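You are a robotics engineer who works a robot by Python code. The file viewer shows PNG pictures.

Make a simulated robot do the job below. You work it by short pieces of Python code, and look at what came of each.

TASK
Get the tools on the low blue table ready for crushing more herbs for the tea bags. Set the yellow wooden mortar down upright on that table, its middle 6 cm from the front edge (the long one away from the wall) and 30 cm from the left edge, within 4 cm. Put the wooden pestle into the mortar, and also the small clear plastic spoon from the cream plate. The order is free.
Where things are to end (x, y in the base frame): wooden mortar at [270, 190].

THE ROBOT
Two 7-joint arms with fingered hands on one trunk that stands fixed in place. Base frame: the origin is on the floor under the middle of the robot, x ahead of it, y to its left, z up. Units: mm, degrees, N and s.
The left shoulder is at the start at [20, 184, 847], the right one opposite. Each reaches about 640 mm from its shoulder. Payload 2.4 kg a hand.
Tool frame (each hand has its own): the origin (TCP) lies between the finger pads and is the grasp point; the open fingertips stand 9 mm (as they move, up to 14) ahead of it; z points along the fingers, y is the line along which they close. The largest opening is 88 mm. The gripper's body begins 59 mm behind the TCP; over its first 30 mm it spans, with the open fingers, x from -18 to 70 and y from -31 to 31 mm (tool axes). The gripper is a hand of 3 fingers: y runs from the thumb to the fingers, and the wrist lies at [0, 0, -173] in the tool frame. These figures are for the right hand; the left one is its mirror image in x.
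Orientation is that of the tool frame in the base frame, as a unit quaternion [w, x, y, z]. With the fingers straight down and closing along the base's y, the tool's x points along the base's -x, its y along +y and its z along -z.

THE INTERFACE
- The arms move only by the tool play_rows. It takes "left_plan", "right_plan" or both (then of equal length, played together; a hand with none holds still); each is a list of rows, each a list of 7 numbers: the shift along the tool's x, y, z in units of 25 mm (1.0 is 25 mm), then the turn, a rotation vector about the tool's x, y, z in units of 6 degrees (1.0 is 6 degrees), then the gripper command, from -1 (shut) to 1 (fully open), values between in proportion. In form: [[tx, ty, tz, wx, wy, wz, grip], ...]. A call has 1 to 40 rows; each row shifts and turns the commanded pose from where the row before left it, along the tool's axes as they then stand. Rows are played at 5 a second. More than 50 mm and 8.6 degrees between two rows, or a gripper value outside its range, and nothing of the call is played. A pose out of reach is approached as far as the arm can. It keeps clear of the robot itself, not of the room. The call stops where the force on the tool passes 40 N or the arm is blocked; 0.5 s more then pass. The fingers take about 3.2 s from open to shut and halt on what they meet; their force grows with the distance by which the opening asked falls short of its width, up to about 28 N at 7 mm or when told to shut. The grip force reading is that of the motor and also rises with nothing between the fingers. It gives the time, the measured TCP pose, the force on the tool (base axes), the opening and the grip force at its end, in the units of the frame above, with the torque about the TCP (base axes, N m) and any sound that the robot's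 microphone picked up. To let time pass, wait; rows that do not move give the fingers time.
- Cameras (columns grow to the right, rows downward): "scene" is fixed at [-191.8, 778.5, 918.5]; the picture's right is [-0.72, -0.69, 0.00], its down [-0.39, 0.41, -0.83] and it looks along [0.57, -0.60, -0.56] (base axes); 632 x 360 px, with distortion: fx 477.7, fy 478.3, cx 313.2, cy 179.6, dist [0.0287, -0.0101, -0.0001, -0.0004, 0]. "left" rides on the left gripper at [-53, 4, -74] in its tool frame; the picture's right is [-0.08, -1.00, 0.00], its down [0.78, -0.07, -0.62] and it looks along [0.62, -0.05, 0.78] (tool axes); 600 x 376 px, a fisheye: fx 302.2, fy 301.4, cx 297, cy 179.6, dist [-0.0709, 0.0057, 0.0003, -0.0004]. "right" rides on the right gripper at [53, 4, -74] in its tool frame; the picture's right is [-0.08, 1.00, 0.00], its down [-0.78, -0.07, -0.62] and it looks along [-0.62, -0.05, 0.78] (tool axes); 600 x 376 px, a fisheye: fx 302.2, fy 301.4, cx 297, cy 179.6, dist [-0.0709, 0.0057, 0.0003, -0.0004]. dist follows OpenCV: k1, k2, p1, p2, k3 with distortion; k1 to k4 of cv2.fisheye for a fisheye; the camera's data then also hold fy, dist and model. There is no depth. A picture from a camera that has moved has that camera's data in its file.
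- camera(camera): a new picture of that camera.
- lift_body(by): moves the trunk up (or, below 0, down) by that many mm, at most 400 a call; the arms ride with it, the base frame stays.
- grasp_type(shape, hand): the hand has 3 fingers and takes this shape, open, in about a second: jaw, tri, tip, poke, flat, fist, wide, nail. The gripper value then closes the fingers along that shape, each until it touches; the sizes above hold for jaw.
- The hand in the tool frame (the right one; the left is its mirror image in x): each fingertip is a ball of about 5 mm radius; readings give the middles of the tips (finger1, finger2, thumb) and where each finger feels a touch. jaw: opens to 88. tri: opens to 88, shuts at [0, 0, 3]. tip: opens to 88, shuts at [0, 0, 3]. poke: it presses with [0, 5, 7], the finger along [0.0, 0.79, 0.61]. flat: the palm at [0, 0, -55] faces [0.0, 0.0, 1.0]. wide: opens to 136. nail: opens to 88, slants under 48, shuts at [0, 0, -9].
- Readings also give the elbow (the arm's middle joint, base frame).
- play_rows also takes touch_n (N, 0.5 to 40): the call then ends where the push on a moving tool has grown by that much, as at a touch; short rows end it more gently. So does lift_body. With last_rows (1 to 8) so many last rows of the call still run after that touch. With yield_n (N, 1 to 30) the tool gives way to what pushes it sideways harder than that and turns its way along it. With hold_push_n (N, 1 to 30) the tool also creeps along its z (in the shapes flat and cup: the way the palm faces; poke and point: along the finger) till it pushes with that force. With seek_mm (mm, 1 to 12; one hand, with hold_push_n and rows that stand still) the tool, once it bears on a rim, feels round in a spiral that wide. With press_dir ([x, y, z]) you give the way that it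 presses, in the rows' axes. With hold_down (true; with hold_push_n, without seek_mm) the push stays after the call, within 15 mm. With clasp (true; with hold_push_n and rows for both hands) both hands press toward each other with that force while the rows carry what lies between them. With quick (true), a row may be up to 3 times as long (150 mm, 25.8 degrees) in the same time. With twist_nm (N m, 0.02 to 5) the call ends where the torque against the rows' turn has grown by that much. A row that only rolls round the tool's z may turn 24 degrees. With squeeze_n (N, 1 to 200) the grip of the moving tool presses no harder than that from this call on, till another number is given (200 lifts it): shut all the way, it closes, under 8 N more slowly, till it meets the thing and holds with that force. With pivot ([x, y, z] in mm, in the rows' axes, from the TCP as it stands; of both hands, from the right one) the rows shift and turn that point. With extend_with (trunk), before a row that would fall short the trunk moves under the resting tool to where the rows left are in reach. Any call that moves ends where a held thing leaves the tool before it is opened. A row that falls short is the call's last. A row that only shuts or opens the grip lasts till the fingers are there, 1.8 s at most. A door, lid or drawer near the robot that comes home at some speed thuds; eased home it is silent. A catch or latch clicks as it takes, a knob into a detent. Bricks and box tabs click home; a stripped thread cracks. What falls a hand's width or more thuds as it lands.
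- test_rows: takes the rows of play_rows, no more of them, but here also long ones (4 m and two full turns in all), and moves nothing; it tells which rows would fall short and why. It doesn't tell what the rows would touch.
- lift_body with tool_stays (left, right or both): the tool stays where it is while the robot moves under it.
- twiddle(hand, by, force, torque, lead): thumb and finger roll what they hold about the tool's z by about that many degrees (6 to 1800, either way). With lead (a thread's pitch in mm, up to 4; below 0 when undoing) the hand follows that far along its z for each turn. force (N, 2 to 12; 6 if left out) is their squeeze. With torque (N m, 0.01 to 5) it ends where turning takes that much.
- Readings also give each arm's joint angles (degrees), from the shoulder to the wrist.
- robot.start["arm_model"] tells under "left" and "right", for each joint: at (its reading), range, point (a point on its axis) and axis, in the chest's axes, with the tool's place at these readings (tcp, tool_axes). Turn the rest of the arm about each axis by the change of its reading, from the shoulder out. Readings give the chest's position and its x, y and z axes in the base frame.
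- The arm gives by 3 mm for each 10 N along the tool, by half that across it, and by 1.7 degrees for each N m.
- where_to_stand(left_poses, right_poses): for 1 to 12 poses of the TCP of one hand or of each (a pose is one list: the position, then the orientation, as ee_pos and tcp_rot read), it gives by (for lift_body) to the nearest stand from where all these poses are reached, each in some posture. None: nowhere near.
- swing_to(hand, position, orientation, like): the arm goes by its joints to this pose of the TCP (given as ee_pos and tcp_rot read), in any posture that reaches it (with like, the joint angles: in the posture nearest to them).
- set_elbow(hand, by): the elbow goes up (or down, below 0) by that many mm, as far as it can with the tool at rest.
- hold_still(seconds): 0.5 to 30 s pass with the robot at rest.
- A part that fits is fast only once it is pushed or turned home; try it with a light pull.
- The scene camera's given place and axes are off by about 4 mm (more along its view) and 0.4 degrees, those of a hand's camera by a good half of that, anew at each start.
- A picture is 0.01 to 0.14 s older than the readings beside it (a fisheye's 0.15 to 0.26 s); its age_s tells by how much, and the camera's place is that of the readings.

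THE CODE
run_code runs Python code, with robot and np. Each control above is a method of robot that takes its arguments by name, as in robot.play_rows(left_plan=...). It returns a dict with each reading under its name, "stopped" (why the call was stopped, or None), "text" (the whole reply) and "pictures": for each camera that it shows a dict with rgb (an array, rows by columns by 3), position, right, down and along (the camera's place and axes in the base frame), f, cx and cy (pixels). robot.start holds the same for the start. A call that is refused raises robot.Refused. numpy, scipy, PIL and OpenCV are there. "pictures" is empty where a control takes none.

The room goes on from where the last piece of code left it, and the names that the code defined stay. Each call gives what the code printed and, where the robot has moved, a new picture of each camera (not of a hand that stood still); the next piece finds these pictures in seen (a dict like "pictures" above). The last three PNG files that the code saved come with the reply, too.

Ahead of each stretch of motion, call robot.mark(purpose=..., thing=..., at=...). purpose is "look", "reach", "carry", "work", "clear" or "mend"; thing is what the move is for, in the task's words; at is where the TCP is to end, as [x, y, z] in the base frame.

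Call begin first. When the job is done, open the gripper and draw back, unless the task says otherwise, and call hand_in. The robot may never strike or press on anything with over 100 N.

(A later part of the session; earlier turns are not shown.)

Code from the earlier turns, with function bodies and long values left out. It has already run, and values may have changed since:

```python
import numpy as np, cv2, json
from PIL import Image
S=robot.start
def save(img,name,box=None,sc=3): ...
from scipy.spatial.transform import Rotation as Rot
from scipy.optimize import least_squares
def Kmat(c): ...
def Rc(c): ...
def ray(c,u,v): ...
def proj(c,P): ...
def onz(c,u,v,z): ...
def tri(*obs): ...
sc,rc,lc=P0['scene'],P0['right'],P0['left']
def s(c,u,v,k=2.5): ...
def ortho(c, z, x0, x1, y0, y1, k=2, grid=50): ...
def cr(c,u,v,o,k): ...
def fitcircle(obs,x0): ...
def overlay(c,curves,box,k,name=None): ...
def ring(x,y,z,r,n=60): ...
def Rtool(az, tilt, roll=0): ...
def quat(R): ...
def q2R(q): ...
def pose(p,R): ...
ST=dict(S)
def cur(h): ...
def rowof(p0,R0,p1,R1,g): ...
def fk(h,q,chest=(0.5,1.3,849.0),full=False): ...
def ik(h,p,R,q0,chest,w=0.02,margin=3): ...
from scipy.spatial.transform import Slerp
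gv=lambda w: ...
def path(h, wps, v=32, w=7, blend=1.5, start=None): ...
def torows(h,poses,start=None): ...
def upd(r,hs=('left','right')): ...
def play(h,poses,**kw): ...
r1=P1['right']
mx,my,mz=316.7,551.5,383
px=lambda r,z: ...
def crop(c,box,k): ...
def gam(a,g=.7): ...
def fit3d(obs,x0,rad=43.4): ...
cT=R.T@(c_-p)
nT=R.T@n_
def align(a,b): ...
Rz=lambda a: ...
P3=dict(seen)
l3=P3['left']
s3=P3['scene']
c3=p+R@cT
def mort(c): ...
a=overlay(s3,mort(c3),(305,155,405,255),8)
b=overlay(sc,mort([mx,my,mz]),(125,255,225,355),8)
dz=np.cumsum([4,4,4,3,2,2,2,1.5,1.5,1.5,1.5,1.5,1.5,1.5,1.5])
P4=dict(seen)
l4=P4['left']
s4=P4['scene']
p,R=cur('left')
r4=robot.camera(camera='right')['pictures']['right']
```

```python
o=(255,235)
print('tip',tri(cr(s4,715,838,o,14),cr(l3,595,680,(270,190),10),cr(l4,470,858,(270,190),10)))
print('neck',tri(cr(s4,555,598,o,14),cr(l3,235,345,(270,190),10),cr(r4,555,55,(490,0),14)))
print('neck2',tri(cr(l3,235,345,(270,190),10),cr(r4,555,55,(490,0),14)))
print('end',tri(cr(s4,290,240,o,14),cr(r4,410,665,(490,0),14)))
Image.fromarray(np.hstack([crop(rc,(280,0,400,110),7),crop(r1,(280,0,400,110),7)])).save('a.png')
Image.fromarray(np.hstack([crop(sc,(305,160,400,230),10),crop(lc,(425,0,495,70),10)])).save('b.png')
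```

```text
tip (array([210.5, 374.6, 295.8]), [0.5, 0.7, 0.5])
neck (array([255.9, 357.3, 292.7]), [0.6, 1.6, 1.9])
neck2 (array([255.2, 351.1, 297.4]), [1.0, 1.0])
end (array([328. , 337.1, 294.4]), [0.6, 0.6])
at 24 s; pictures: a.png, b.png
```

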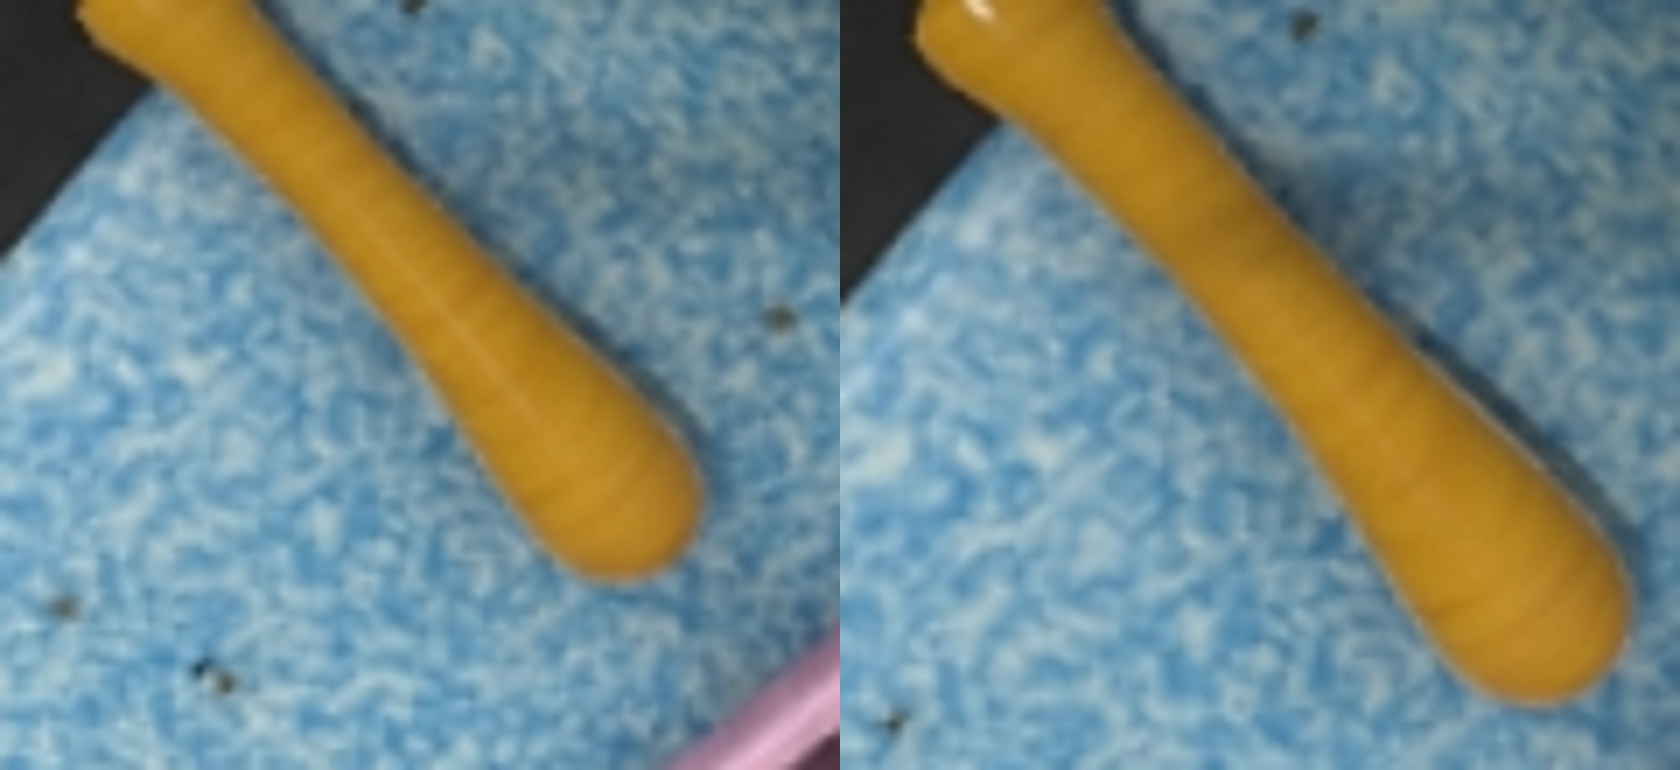

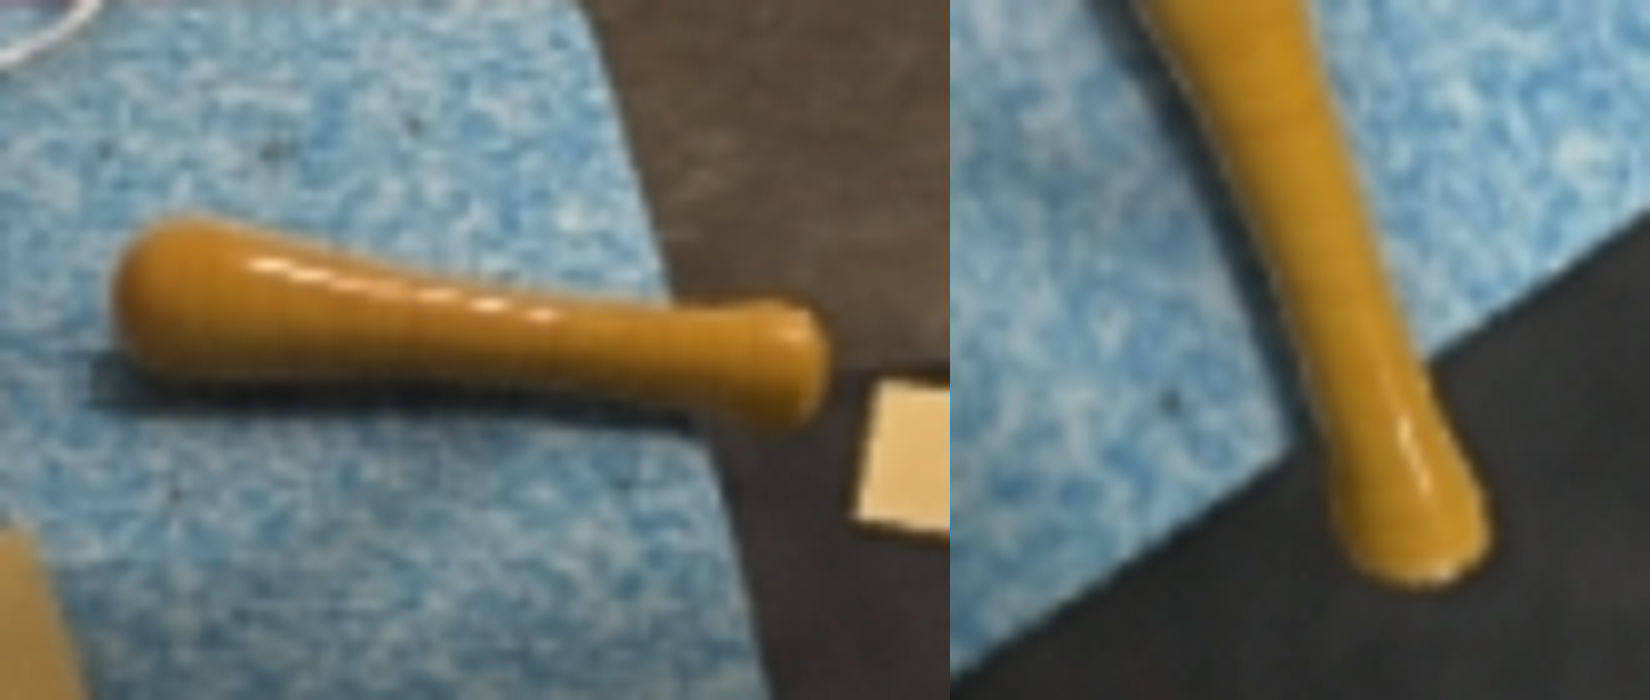

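```python
p,R=cur('left')
def mix(Ra,Rb,t): return Slerp([0,1],Rot.from_matrix(np.array([Ra,Rb])))([t]).as_matrix()[0]
Rv=Rtool(-45,0)
ps=path('left',[(p+[-14,-1,58],R,35),([243,240,420],mix(R,Rv,.55),32),([284,300,378],Rv,28)],v=22,w=6,blend=1.2)
t=robot.test_rows(left_plan=torows('left',ps))['text'];print(len(ps),t)
robot.mark(purpose='reach',thing='small clear plastic spoon',at=[301,345,299])
if t.startswith('every'): r=play('left',ps)
```

```text
14 every row is in reach
left fingertips at the last pose, as now bent (base frame): [[306.0, 310.0, 373.0], [295.0, 322.0, 373.0], [268.0, 284.0, 375.0]]
t 27.3 stopped None
   left_ee_pos [284.1, 298.9, 377.3]
   left_tcp_rot [-0.001, 0.38, 0.925, -0.002]
   left_ft_force [0.1, 0.1, 1.0]
   left_ft_torque [0.0, -0.01, 0.0]
   left_gripper_width 27.7
   left_grip_force 0.2
   left_shape jaw
   left_fingertips [[-8.0, 18.8, 3.8], [7.9, 19.0, 4.0], [-0.3, -19.9, 2.2]]
   left_joint angles [90.9, 22.3, -1.9, 84.9, 15.2, -6.3, 7.8]
   left_elbow [239.4, 275.2, 767.0]
   left joints allow a turn about the tool's z of [250.0, -210.0]
   trunk travel left (down, up) [-1.0, 829.0]
   chest position [1.0, 0.0, 791.5]
   stops so far 1, the hardest at 75 N
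at 27 s; pictures: scene, left
```

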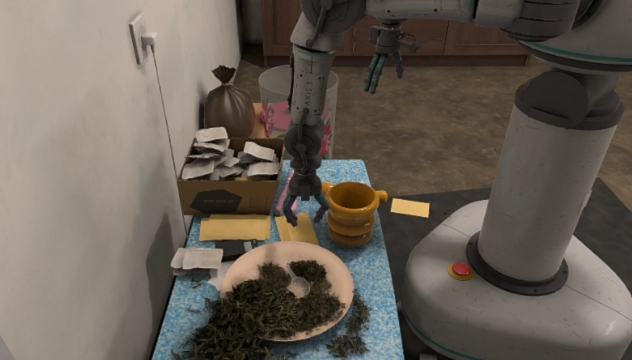

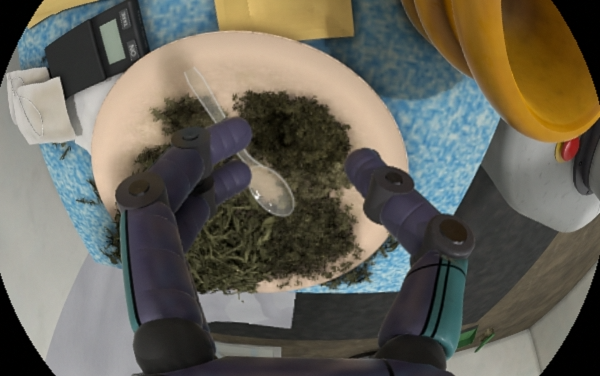

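```python
P5=dict(seen);l5=P5['left'];s5=P5['scene']
e5=tri((l5,188,68),cr(r4,410,665,(490,0),14),cr(s4,290,240,(255,235),14));print(e5,onz(l5,188,68,295),onz(l5,215,110,297),onz(l5,286,214,296))
Rs_=Rtool(-17.7,0)
ps=path('left',[([301,344,335],Rs_,22)],v=16,w=6,blend=1.2)
r=play('left',ps)
l6=robot.camera(camera='left')['pictures']['left']
Image.fromarray(crop(l5,(150,50,320,225),7)).save('a.png')
Image.fromarray(crop(l6,(215,30,385,290),6)).save('b.png')
```

```text
(array([328.4, 338.8, 295.1]), [3.1, 2.3, 1.2]) [329.8 342.  295. ] [300.1 348.9 297. ] [209.2 373.  296. ]
t 29.3 stopped None
   left_ee_pos [301.4, 343.6, 335.2]
   left_tcp_rot [0.001, 0.158, 0.987, -0.001]
   left_ft_force [-0.2, 0.7, -0.8]
   left_ft_torque [-0.02, 0.02, 0.02]
   left_gripper_width 20.0
   left_grip_force 0.1
   left_shape jaw
   left_fingertips [[-8.2, 16.6, 3.7], [7.9, 16.5, 3.9], [0.4, -17.3, 3.4]]
   left_joint angles [74.5, 23.1, -3.3, 56.9, 26.8, -20.9, 25.0]
   left_elbow [223.2, 278.7, 706.0]
   left joints allow a turn about the tool's z of [250.0, -170.0]
   trunk travel left (down, up) [-1.0, 829.0]
   chest position [1.0, 0.0, 791.5]
   stops so far 1, the hardest at 75 N
at 29 s; pictures: scene, left, a.png, b.png
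```

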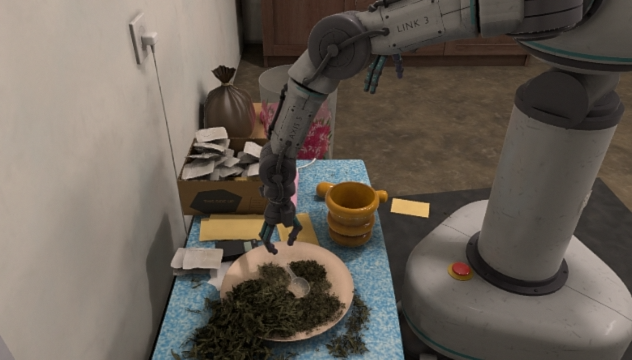

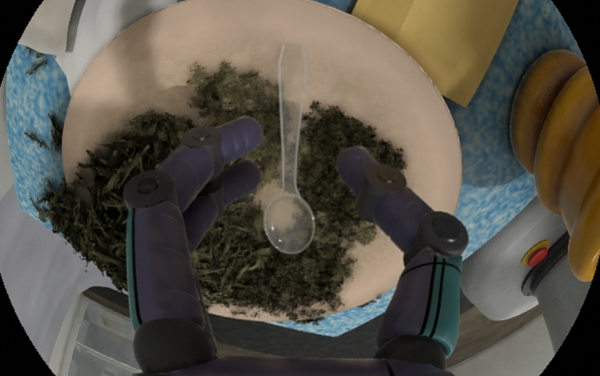

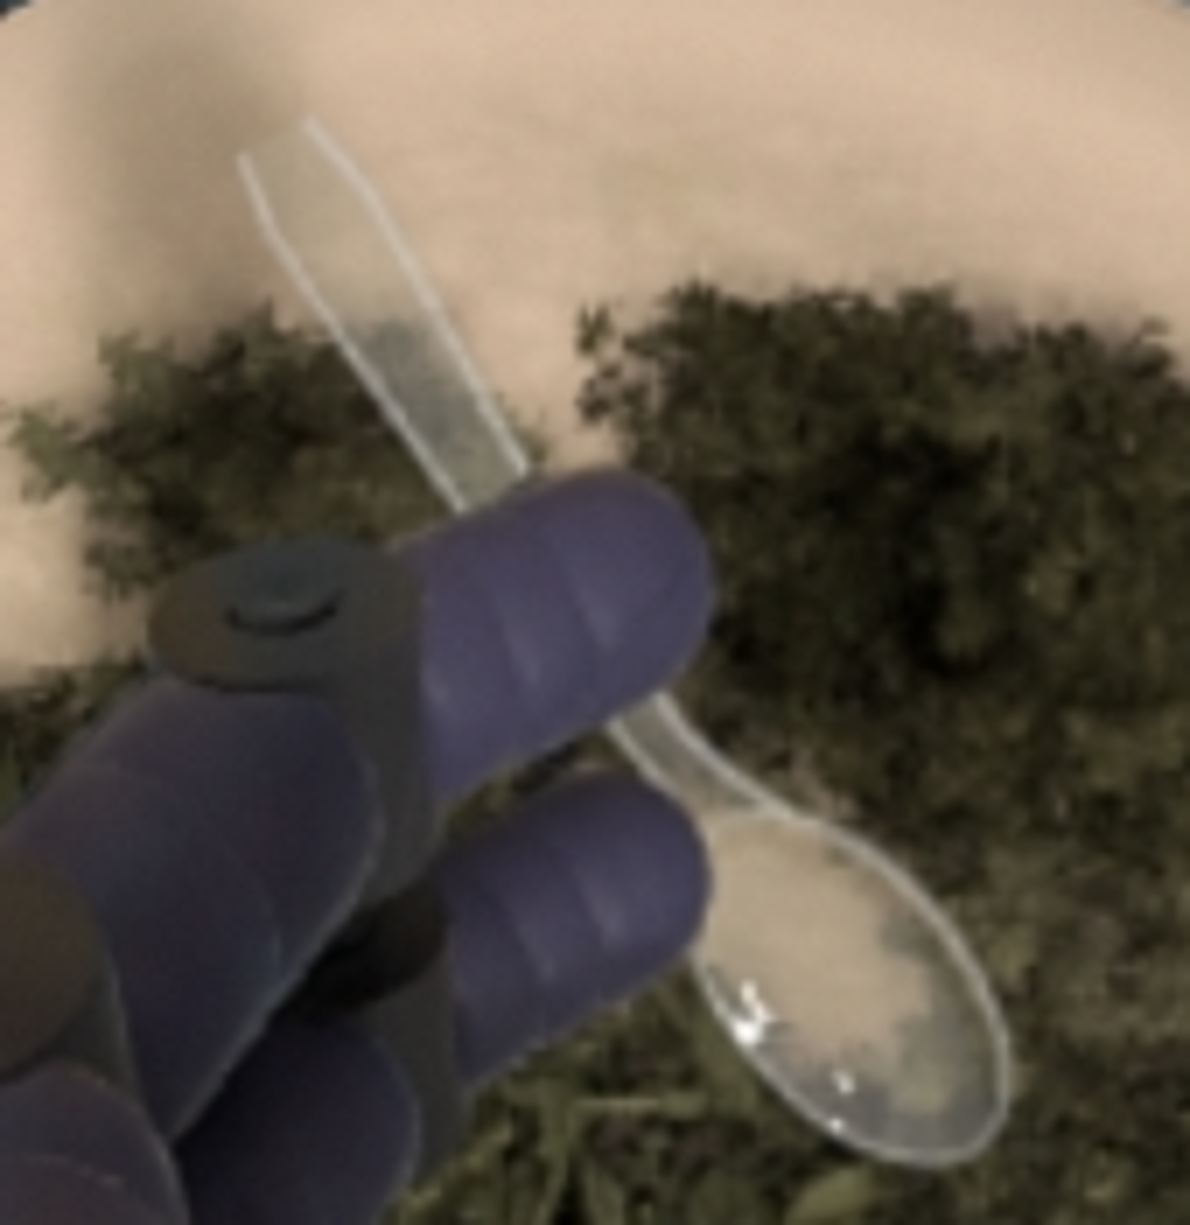

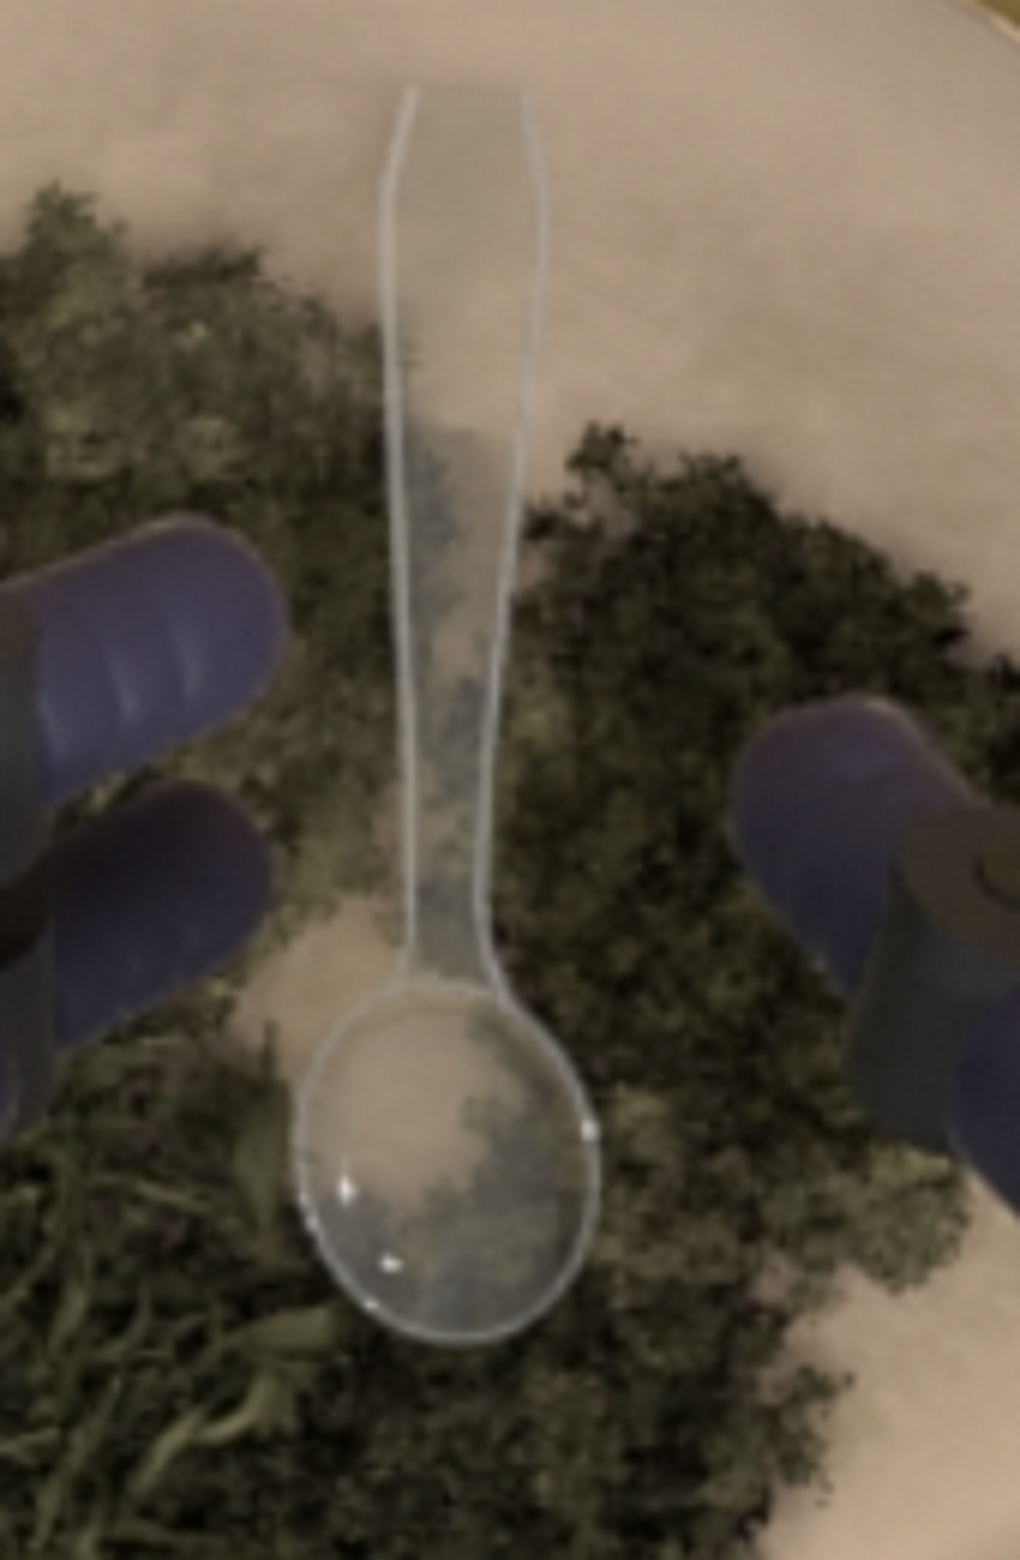

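```python
A=lambda u,v:cr(l5,u,v,(150,50),7);B=lambda u,v:cr(l6,u,v,(215,30),6)
print('endL',tri(A(241,155),B(412,90)));print('endR',tri(A(308,119),B(526,95)))
print('herb',tri(A(592,328),B(600,448)));print('herb',tri(A(28,435),B(55,205)))
print('tip',tri(A(965,1157),B(450,1338)))
def curve(ptsB,polyA):
    polyA=np.array([A(*q)[1:] for q in polyA])
    for q in ptsB:
        best=None
        for z in np.arange(280,315,.1):
            P=onz(*B(*q),z);uv=proj(l5,P)[0]
            dm=min(np.linalg.norm(uv-(a+(b-a)*np.clip((uv-a)@(b-a)/((b-a)@(b-a)),0,1))) for a,b in zip(polyA[:-1],polyA[1:]))
            if best is None or dm<best[0]:best=(dm,P)
        print('  ',best[1],round(best[0],2))
print('left edge');curve([(387,200),(390,330),(396,470),(402,620),(408,760),(411,880)],[(241,155),(270,230),(350,350),(462,508),(612,725),(660,780)])
print('right edge');curve([(544,205),(534,330),(519,470),(502,620),(488,760),(481,880)],[(308,119),(365,192),(450,342),(526,472),(660,698),(705,758),(780,808)])
p,R=cur('left')
for tp in ST['left_fingertips']:
    print((proj(l6,p+R@np.array(tp))[0]-[215,30]+.5)*6)
for q in [(185,625),(178,875),(828,808)]:
    print(R.T@(onz(*B(*q),p[2]-3.5)-p))
```

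```text
endL (array([330. , 343.8, 298.2]), [0.1, 0.1])
endR (array([328.1, 337. , 299. ]), [0.3, 0.3])
herb (array([296.9, 338.4, 286.5]), [0.5, 0.5])
herb (array([329.9, 364.5, 314.6]), [2.8, 2.8])
tip (array([207.8, 372.6, 295.1]), [0.7, 0.7])
left edge
   [323.3 347.1 298.3] 0.03
   [314.4 349.2 298.5] 0.01
   [304.4 351.4 298.7] 0.03
   [293.  354.  298.9] 0.02
   [281.6 356.5 299.4] 0.02
   [270.9 359.1 299.7] 0.02
right edge
   [321.3 337.4 300.7] 0.0
   [312.9 339.9 300.5] 0.01
   [303.1 343.2 300.2] 0.02
   [291.7 347.  299.6] 0.01
   [280.2 350.8 299.3] 0.03
   [269.7 353.9 299.7] 0.02
[210.2 593.9]
[213.7 847.9]
[847.7 785.1]
[-6.4 17.8  3.5]
[ 9.6 18.4  3.4]
[  2.1 -16.6   3.5]
at 29 s; pictures: none, as the robot has not moved
```

```python
def tipview(c,p,R,tips,off=np.zeros(3),rad=5.5,k=10):
    ims=[];c=dict(c);c['position']=c['position']+R@off
    for tp in tips:
        C=p+R@np.array(tp);uv=proj(c,C)[0];dd=C-c['position'];dd/=np.linalg.norm(dd)
        a=np.cross(dd,[1,0,0]);a/=np.linalg.norm(a);b=np.cross(dd,a);t=np.linspace(0,6.283,24,endpoint=False)
        u,v=int(uv[0]),int(uv[1])
        ims.append(gam(overlay(c,[C+rad*(np.outer(np.cos(t),a)+np.outer(np.sin(t),b))],(u-28,v-28,u+28,v+28),k),.6))
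    return np.hstack(ims)
Image.fromarray(np.vstack([tipview(lc,np.array(S['left_ee_pos']),q2R(S['left_tcp_rot']),[[-8,49.3,3.3],[8,49.3,3.3],[0,-50,3]]),tipview(l6,p,R,[[-8,16.3,3.6],[8,16.3,3.6],[0,-17,3]])])).save('a.png')
```

```text
at 29 s; pictures: a.png
```

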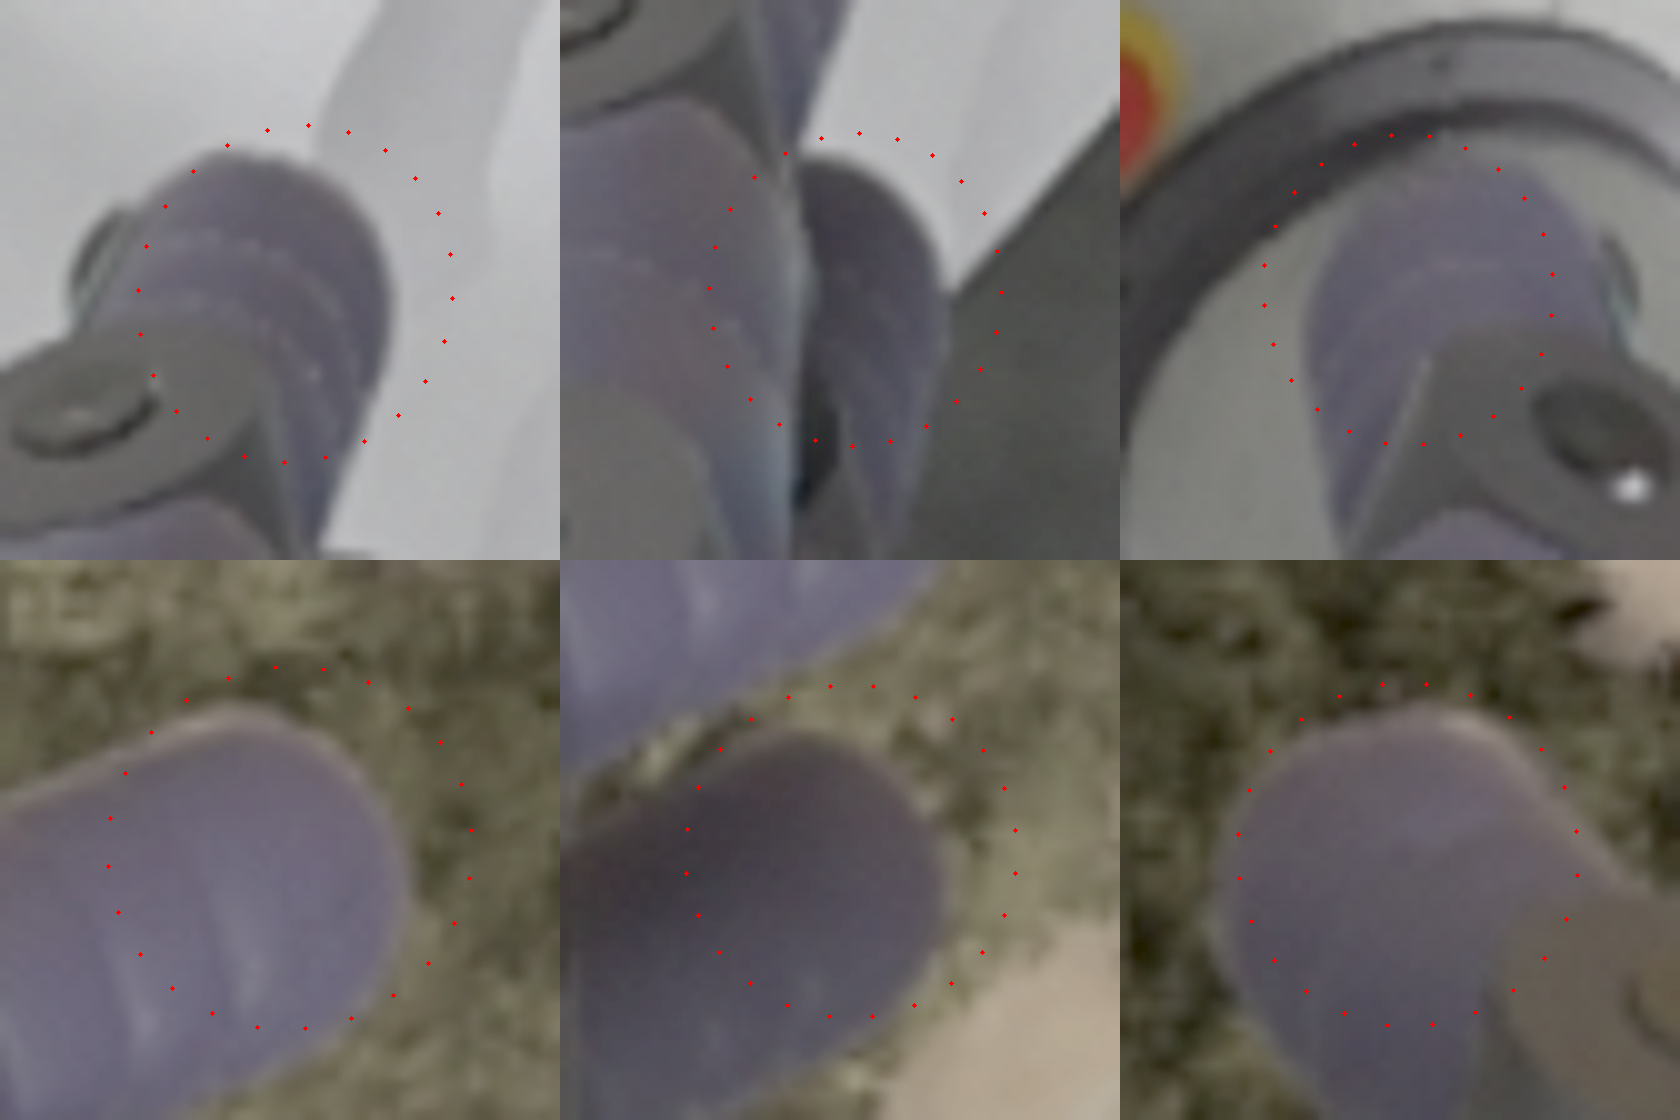

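```python
def camoff(sets):
    data=[]
    for c,p_,R_,tips,pts,row in sets:
        for i,(tp,pl) in enumerate(zip(tips,pts)):
            uv=proj(c,p_+R_@np.array(tp))[0];o=(int(uv[0])-28,int(uv[1])-28)
            for u,v in pl:
                oo,dd=ray(*cr(c,u-560*i,v-560*row,o,10));data.append((R_.T@(oo-p_),R_.T@dd,np.array(tp)))
    f=lambda x:[np.linalg.norm(np.cross(tp-oo-x[:3],dd))-x[3] for oo,dd,tp in data]
    r=least_squares(f,[0,0,0,5.]);return r.x,r.fun
x,e=camoff([(lc,np.array(S['left_ee_pos']),q2R(S['left_tcp_rot']),[[-8,49.3,3.3],[8,49.3,3.3],[0,-50,3]],[[(235,150),(345,192),(393,300),(165,192)],[(820,157),(905,205),(947,310)],[(1303,330),(1345,215),(1460,153),(1555,205)]],0),
 (l6,p,R,[[-8,16.3,3.6],[8,16.3,3.6],[0,-17,3]],[[(240,702),(360,768),(413,895),(355,1012)],[(800,730),(900,782),(947,895),(895,1000)],[(1213,895),(1270,762),(1420,705),(1520,750),(1245,1010)]],1)])
print(x,e);offL=x[:3]
def fix(c,R_,off): c=dict(c);c['position']=c['position']+R_@off;return c
l5n,l6n=l5,l6
l5=fix(l5n,Rv,offL);l6=fix(l6n,R,offL)
print('endL',tri(A(241,155),B(412,90)));print('endR',tri(A(308,119),B(526,95)));print('herb',tri(A(592,328),B(600,448)));print('tip',tri(A(965,1157),B(450,1338)))
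curve([(387,200),(390,330),(396,470),(402,620),(408,760),(411,880)],[(241,155),(270,230),(350,350),(462,508),(612,725),(660,780)])
curve([(544,205),(534,330),(519,470),(502,620),(488,760),(481,880)],[(308,119),(365,192),(450,342),(526,472),(660,698),(705,758),(780,808)])
```

```text
[ 1.1 -1.   3.3  5.3] [-0.   0.3  0.5 -0.8  0.4  0.5  0.5 -0.7 -0.6  0.6  0.9 -0.4 -0.7 -0.2
  0.1 -0.3 -0.8 -0.7 -0.7  0.5  0.2  0.3  0.4  0.8]
endL (array([328.7, 343.1, 295.9]), [0.4, 0.4])
endR (array([326.8, 336.4, 296.6]), [0.5, 0.5])
herb (array([295.8, 337.9, 284.1]), [0.7, 0.7])
tip (array([207. , 371.9, 292.5]), [0.9, 0.9])
   [322.3 346.3 296.2] 0.01
   [313.6 348.3 296.5] 0.01
   [303.7 350.5 296.8] 0.0
   [292.4 353.1 296.9] 0.0
   [281.2 355.6 297.4] 0.03
   [270.6 358.2 297.7] 0.02
   [320.3 336.7 298.7] 0.03
   [312.1 339.2 298.4] 0.01
   [302.4 342.4 298.1] 0.01
   [291.1 346.2 297.5] 0.01
   [279.7 350.  297.2] 0.03
   [269.4 353.  297.7] 0.0
at 29 s; pictures: none, as the robot has not moved
```

```python
Rs_=Rtool(-15.5,0);pS=np.array([304,346.1,300.])
ps=path('left',[(pS,Rs_,22)],v=8,w=3,blend=1)
r=play('left',ps,touch_n=2.5)
l7=robot.camera(camera='left')['pictures']['left'];p,R=cur('left');l7=fix(l7,R,offL)
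EL=[[328.7,343.1,295.9],[322.3,346.3,296.2],[313.6,348.3,296.5],[303.7,350.5,296.8],[292.4,353.1,296.9],[281.2,355.6,297.4],[270.6,358.2,297.7]]
ER=[[326.8,336.4,296.6],[320.3,336.7,298.7],[312.1,339.2,298.4],[302.4,342.4,298.1],[291.1,346.2,297.5],[279.7,350,297.2],[269.4,353,297.7],[207,371.9,292.5]]
overlay(l7,[EL,ER],(215,50,385,330),5,'a.png')
save(robot.camera(camera='scene')['pictures']['scene']['rgb'],'b.png',(245,205,335,305),10)
```

```text
t 32.0 stopped None
   left_ee_pos [304.6, 346.1, 299.7]
   left_tcp_rot [0.0, 0.135, 0.991, 0.001]
   left_ft_force [-0.4, -0.2, 0.1]
   left_ft_torque [0.01, -0.01, -0.04]
   left_gripper_width 19.8
   left_grip_force 0.0
   left_shape jaw
   left_fingertips [[-8.2, 16.6, 3.7], [7.9, 16.5, 3.9], [0.4, -17.3, 3.4]]
   left_joint angles [59.2, 20.6, -3.9, 33.9, 28.6, -29.5, 33.1]
   left_elbow [199.2, 267.7, 652.3]
   left joints allow a turn about the tool's z of [230.0, -150.0]
   trunk travel left (down, up) [-1.0, 829.0]
   chest position [1.0, 0.0, 791.5]
   stops so far 1, the hardest at 75 N
at 32 s; pictures: scene, left, a.png, b.png
```

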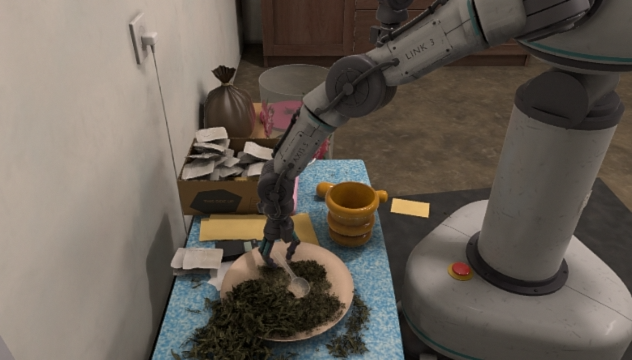

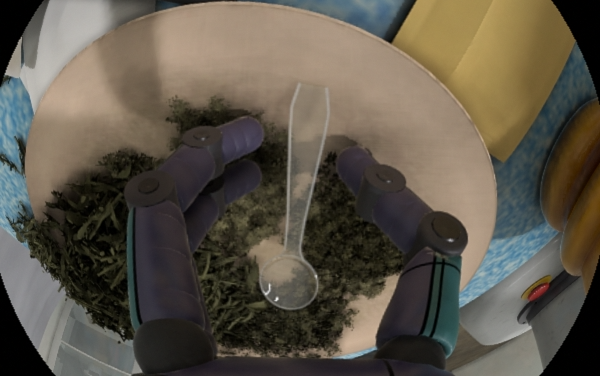

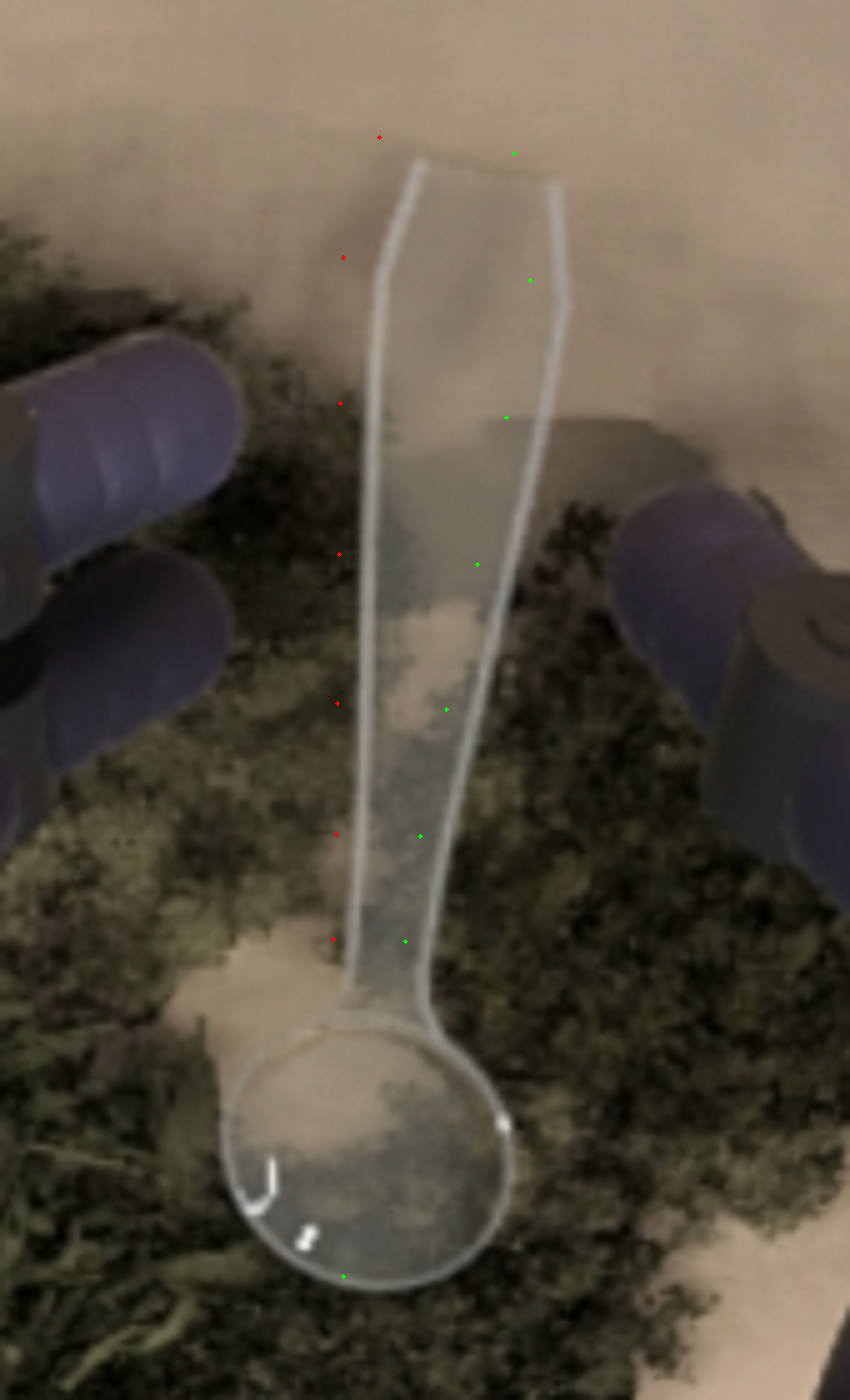

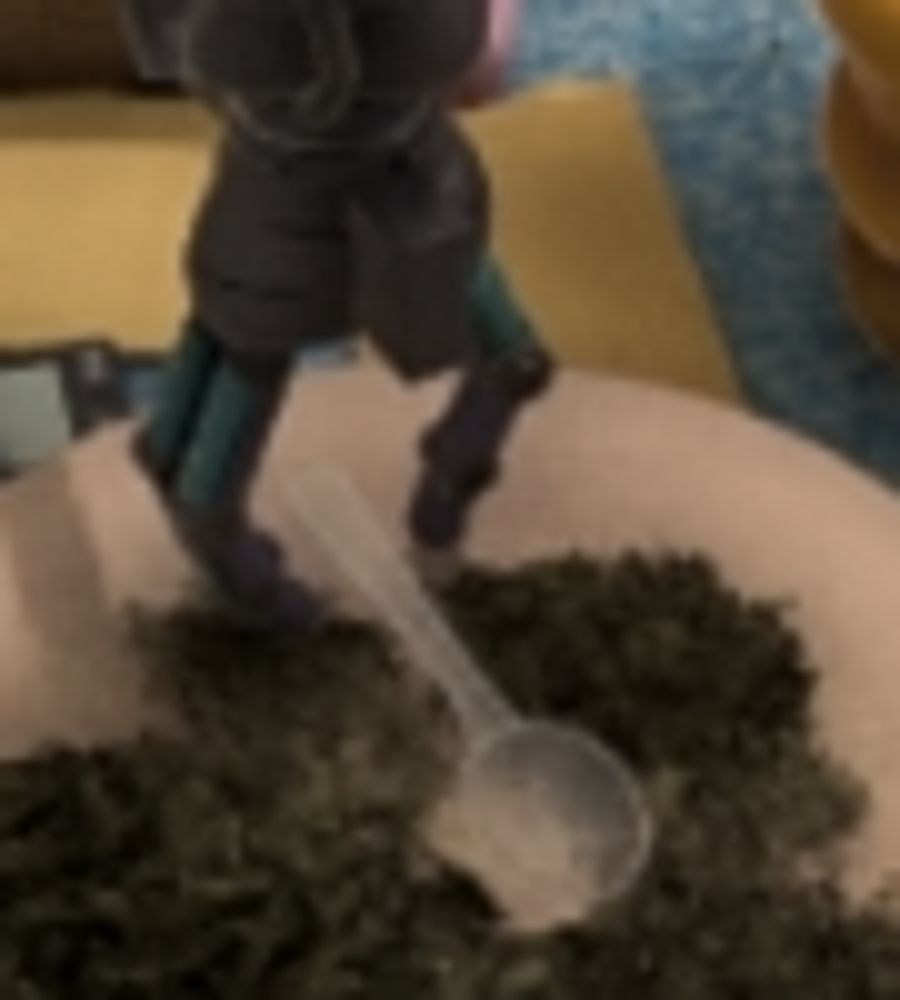

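```python
C=lambda u,v:cr(l7,u,v,(215,50),5)
print(tri(B(412,90),C(421,163)),tri(B(526,95),C(556,184)),tri(B(450,1338),C(372,1286)),tri(B(600,448),C(585,525)))
p,R=cur('left');p1=p-1.3*R[:,1]+[0,0,.6]
r=play('left',[(p1,R,17),(p1,R,13),(p1,R,0),(p1,R,0),(p1,R,0)],squeeze_n=4)
l8=robot.camera(camera='left')['pictures']['left'];p,R=cur('left');l8=fix(l8,R,offL)
overlay(l8,[EL,ER],(215,50,385,330),5,'a.png')
```

```text
(array([332.6, 340.8, 312.8]), [0.6, 0.6]) (array([331.1, 335.3, 313.6]), [0.3, 0.3]) (array([217. , 367.6, 299.5]), [1.2, 1.2]) (array([301.3, 336.4, 294.4]), [0.7, 0.7])
t 34.4 stopped None
   left_ee_pos [303.8, 346.0, 300.0]
   left_tcp_rot [0.001, 0.135, 0.991, 0.001]
   left_ft_force [-1.4, 0.5, 0.5]
   left_mean force [-0.11, 0.05, 0.25]
   left_ft_torque [-0.03, 0.03, 0.01]
   left_gripper_width 5.3
   left_grip_force 4.0
   left_shape jaw
   left_fingertips [[-7.8, 7.7, 4.1], [8.6, 7.4, 2.8], [0.8, -8.5, 3.4]]
   left_touch [[-8.4, 5.1, 4.0], [8.1, 4.2, 4.3], [-0.2, -4.2, 3.3]]
   left_joint angles [60.0, 20.7, -3.6, 35.7, 28.6, -28.5, 32.5]
   left_elbow [199.0, 269.1, 653.8]
   left joints allow a turn about the tool's z of [230.0, -150.0]
   trunk travel left (down, up) [-1.0, 829.0]
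   chest position [1.0, 0.0, 791.5]
   stops so far 1, the hardest at 75 N
at 34 s; pictures: scene, left, a.png
```

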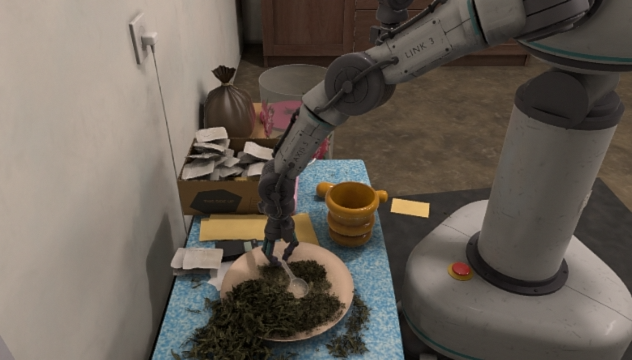

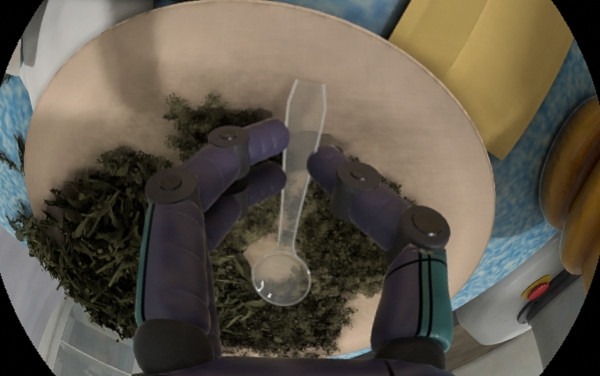

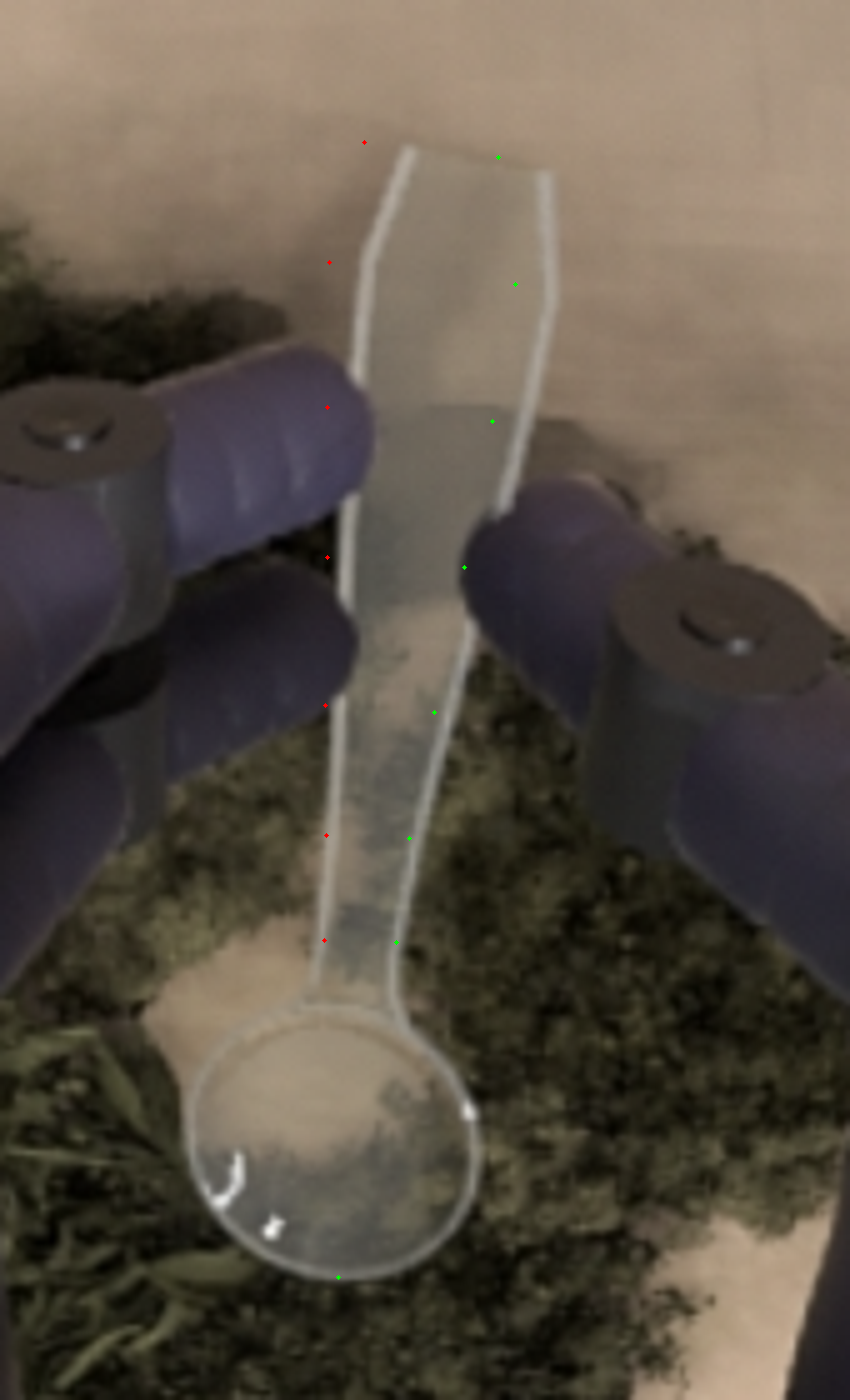

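```python
s8=seen['scene']
Cm=np.array([268.5,188.5,381.])
tipT=np.array([100,0,7.])
Rh=Rtool(-45,66);hv=np.array([Cm[0],Cm[1],400])-Rh@tipT
p,R=cur('left')
ps=path('left',[(p+[0,0,48],R,0),([310,305,435],Rtool(-24,18),0),(hv,Rh,0)],v=20,w=6,blend=1.5)
print([ (q[0]+q[1]@tipT).round().tolist() for q in ps])
t=robot.test_rows(left_plan=torows('left',ps))['text'];print(len(ps),hv,t)
robot.mark(purpose='carry',thing='small clear plastic spoon',at=[float(x) for x in hv+[-5,5,-80]])
if t.startswith('every'): r=play('left',ps)
l9=robot.camera(camera='left')['pictures']['left'];p,R=cur('left');l9=fix(l9,R,offL)
s9=robot.camera(camera='scene')['pictures']['scene']
overlay(l9,mort(Cm)[:1]+[[p+R@tipT]],(170,50,430,376),4,'a.png')
overlay(s9,mort(Cm)[:1]+[[p+R@tipT]],(290,90,420,260),6,'b.png')
```

```text
[[207.0, 373.0, 296.0], [207.0, 373.0, 304.0], [208.0, 372.0, 319.0], [208.0, 371.0, 335.0], [210.0, 367.0, 349.0], [213.0, 362.0, 361.0], [216.0, 356.0, 373.0], [220.0, 350.0, 383.0], [224.0, 341.0, 391.0], [227.0, 330.0, 394.0], [231.0, 316.0, 394.0], [235.0, 300.0, 393.0], [239.0, 284.0, 393.0], [244.0, 267.0, 393.0], [249.0, 249.0, 393.0], [255.0, 231.0, 394.0], [261.0, 213.0, 396.0], [265.0, 199.0, 398.0], [268.0, 191.0, 400.0], [269.0, 189.0, 400.0]]
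20 [292.7 164.3 494.2] every row is in reach
left fingertips at the last pose, as now bent (base frame): [[304.0, 165.0, 500.0], [299.0, 170.0, 486.0], [290.0, 157.0, 494.0]]
t 40.3 stopped stopped in row 8 (left hand): the held thing left the tool; the commanded pose is now the measured one
   left_ee_pos [308.7, 316.4, 409.9]
   left_tcp_rot [0.109, 0.185, 0.976, -0.024]
   left_ft_force [0.4, 0.2, 0.1]
   left_ft_torque [0.03, 0.01, 0.03]
   left_gripper_width 0.0
   left_grip_force 4.1
   left_shape jaw
   left_fingertips [[-7.3, 3.5, 3.8], [8.2, 3.5, 3.9], [-0.1, -4.2, 3.1]]
   left_joint angles [98.5, 39.5, 6.1, 90.7, 19.5, 0.2, 10.0]
   left_elbow [205.6, 333.6, 789.7]
   left joints allow a turn about the tool's z of [360.0, -300.0]
   trunk travel left (down, up) [-1.0, 829.0]
   chest position [1.0, 0.0, 791.5]
   stops so far 1, the hardest at 75 N
   stopped in row 8 (left hand) the held thing left the tool; the commanded pose is now the measured one
at 40 s; pictures: scene, left, a.png, b.png
```

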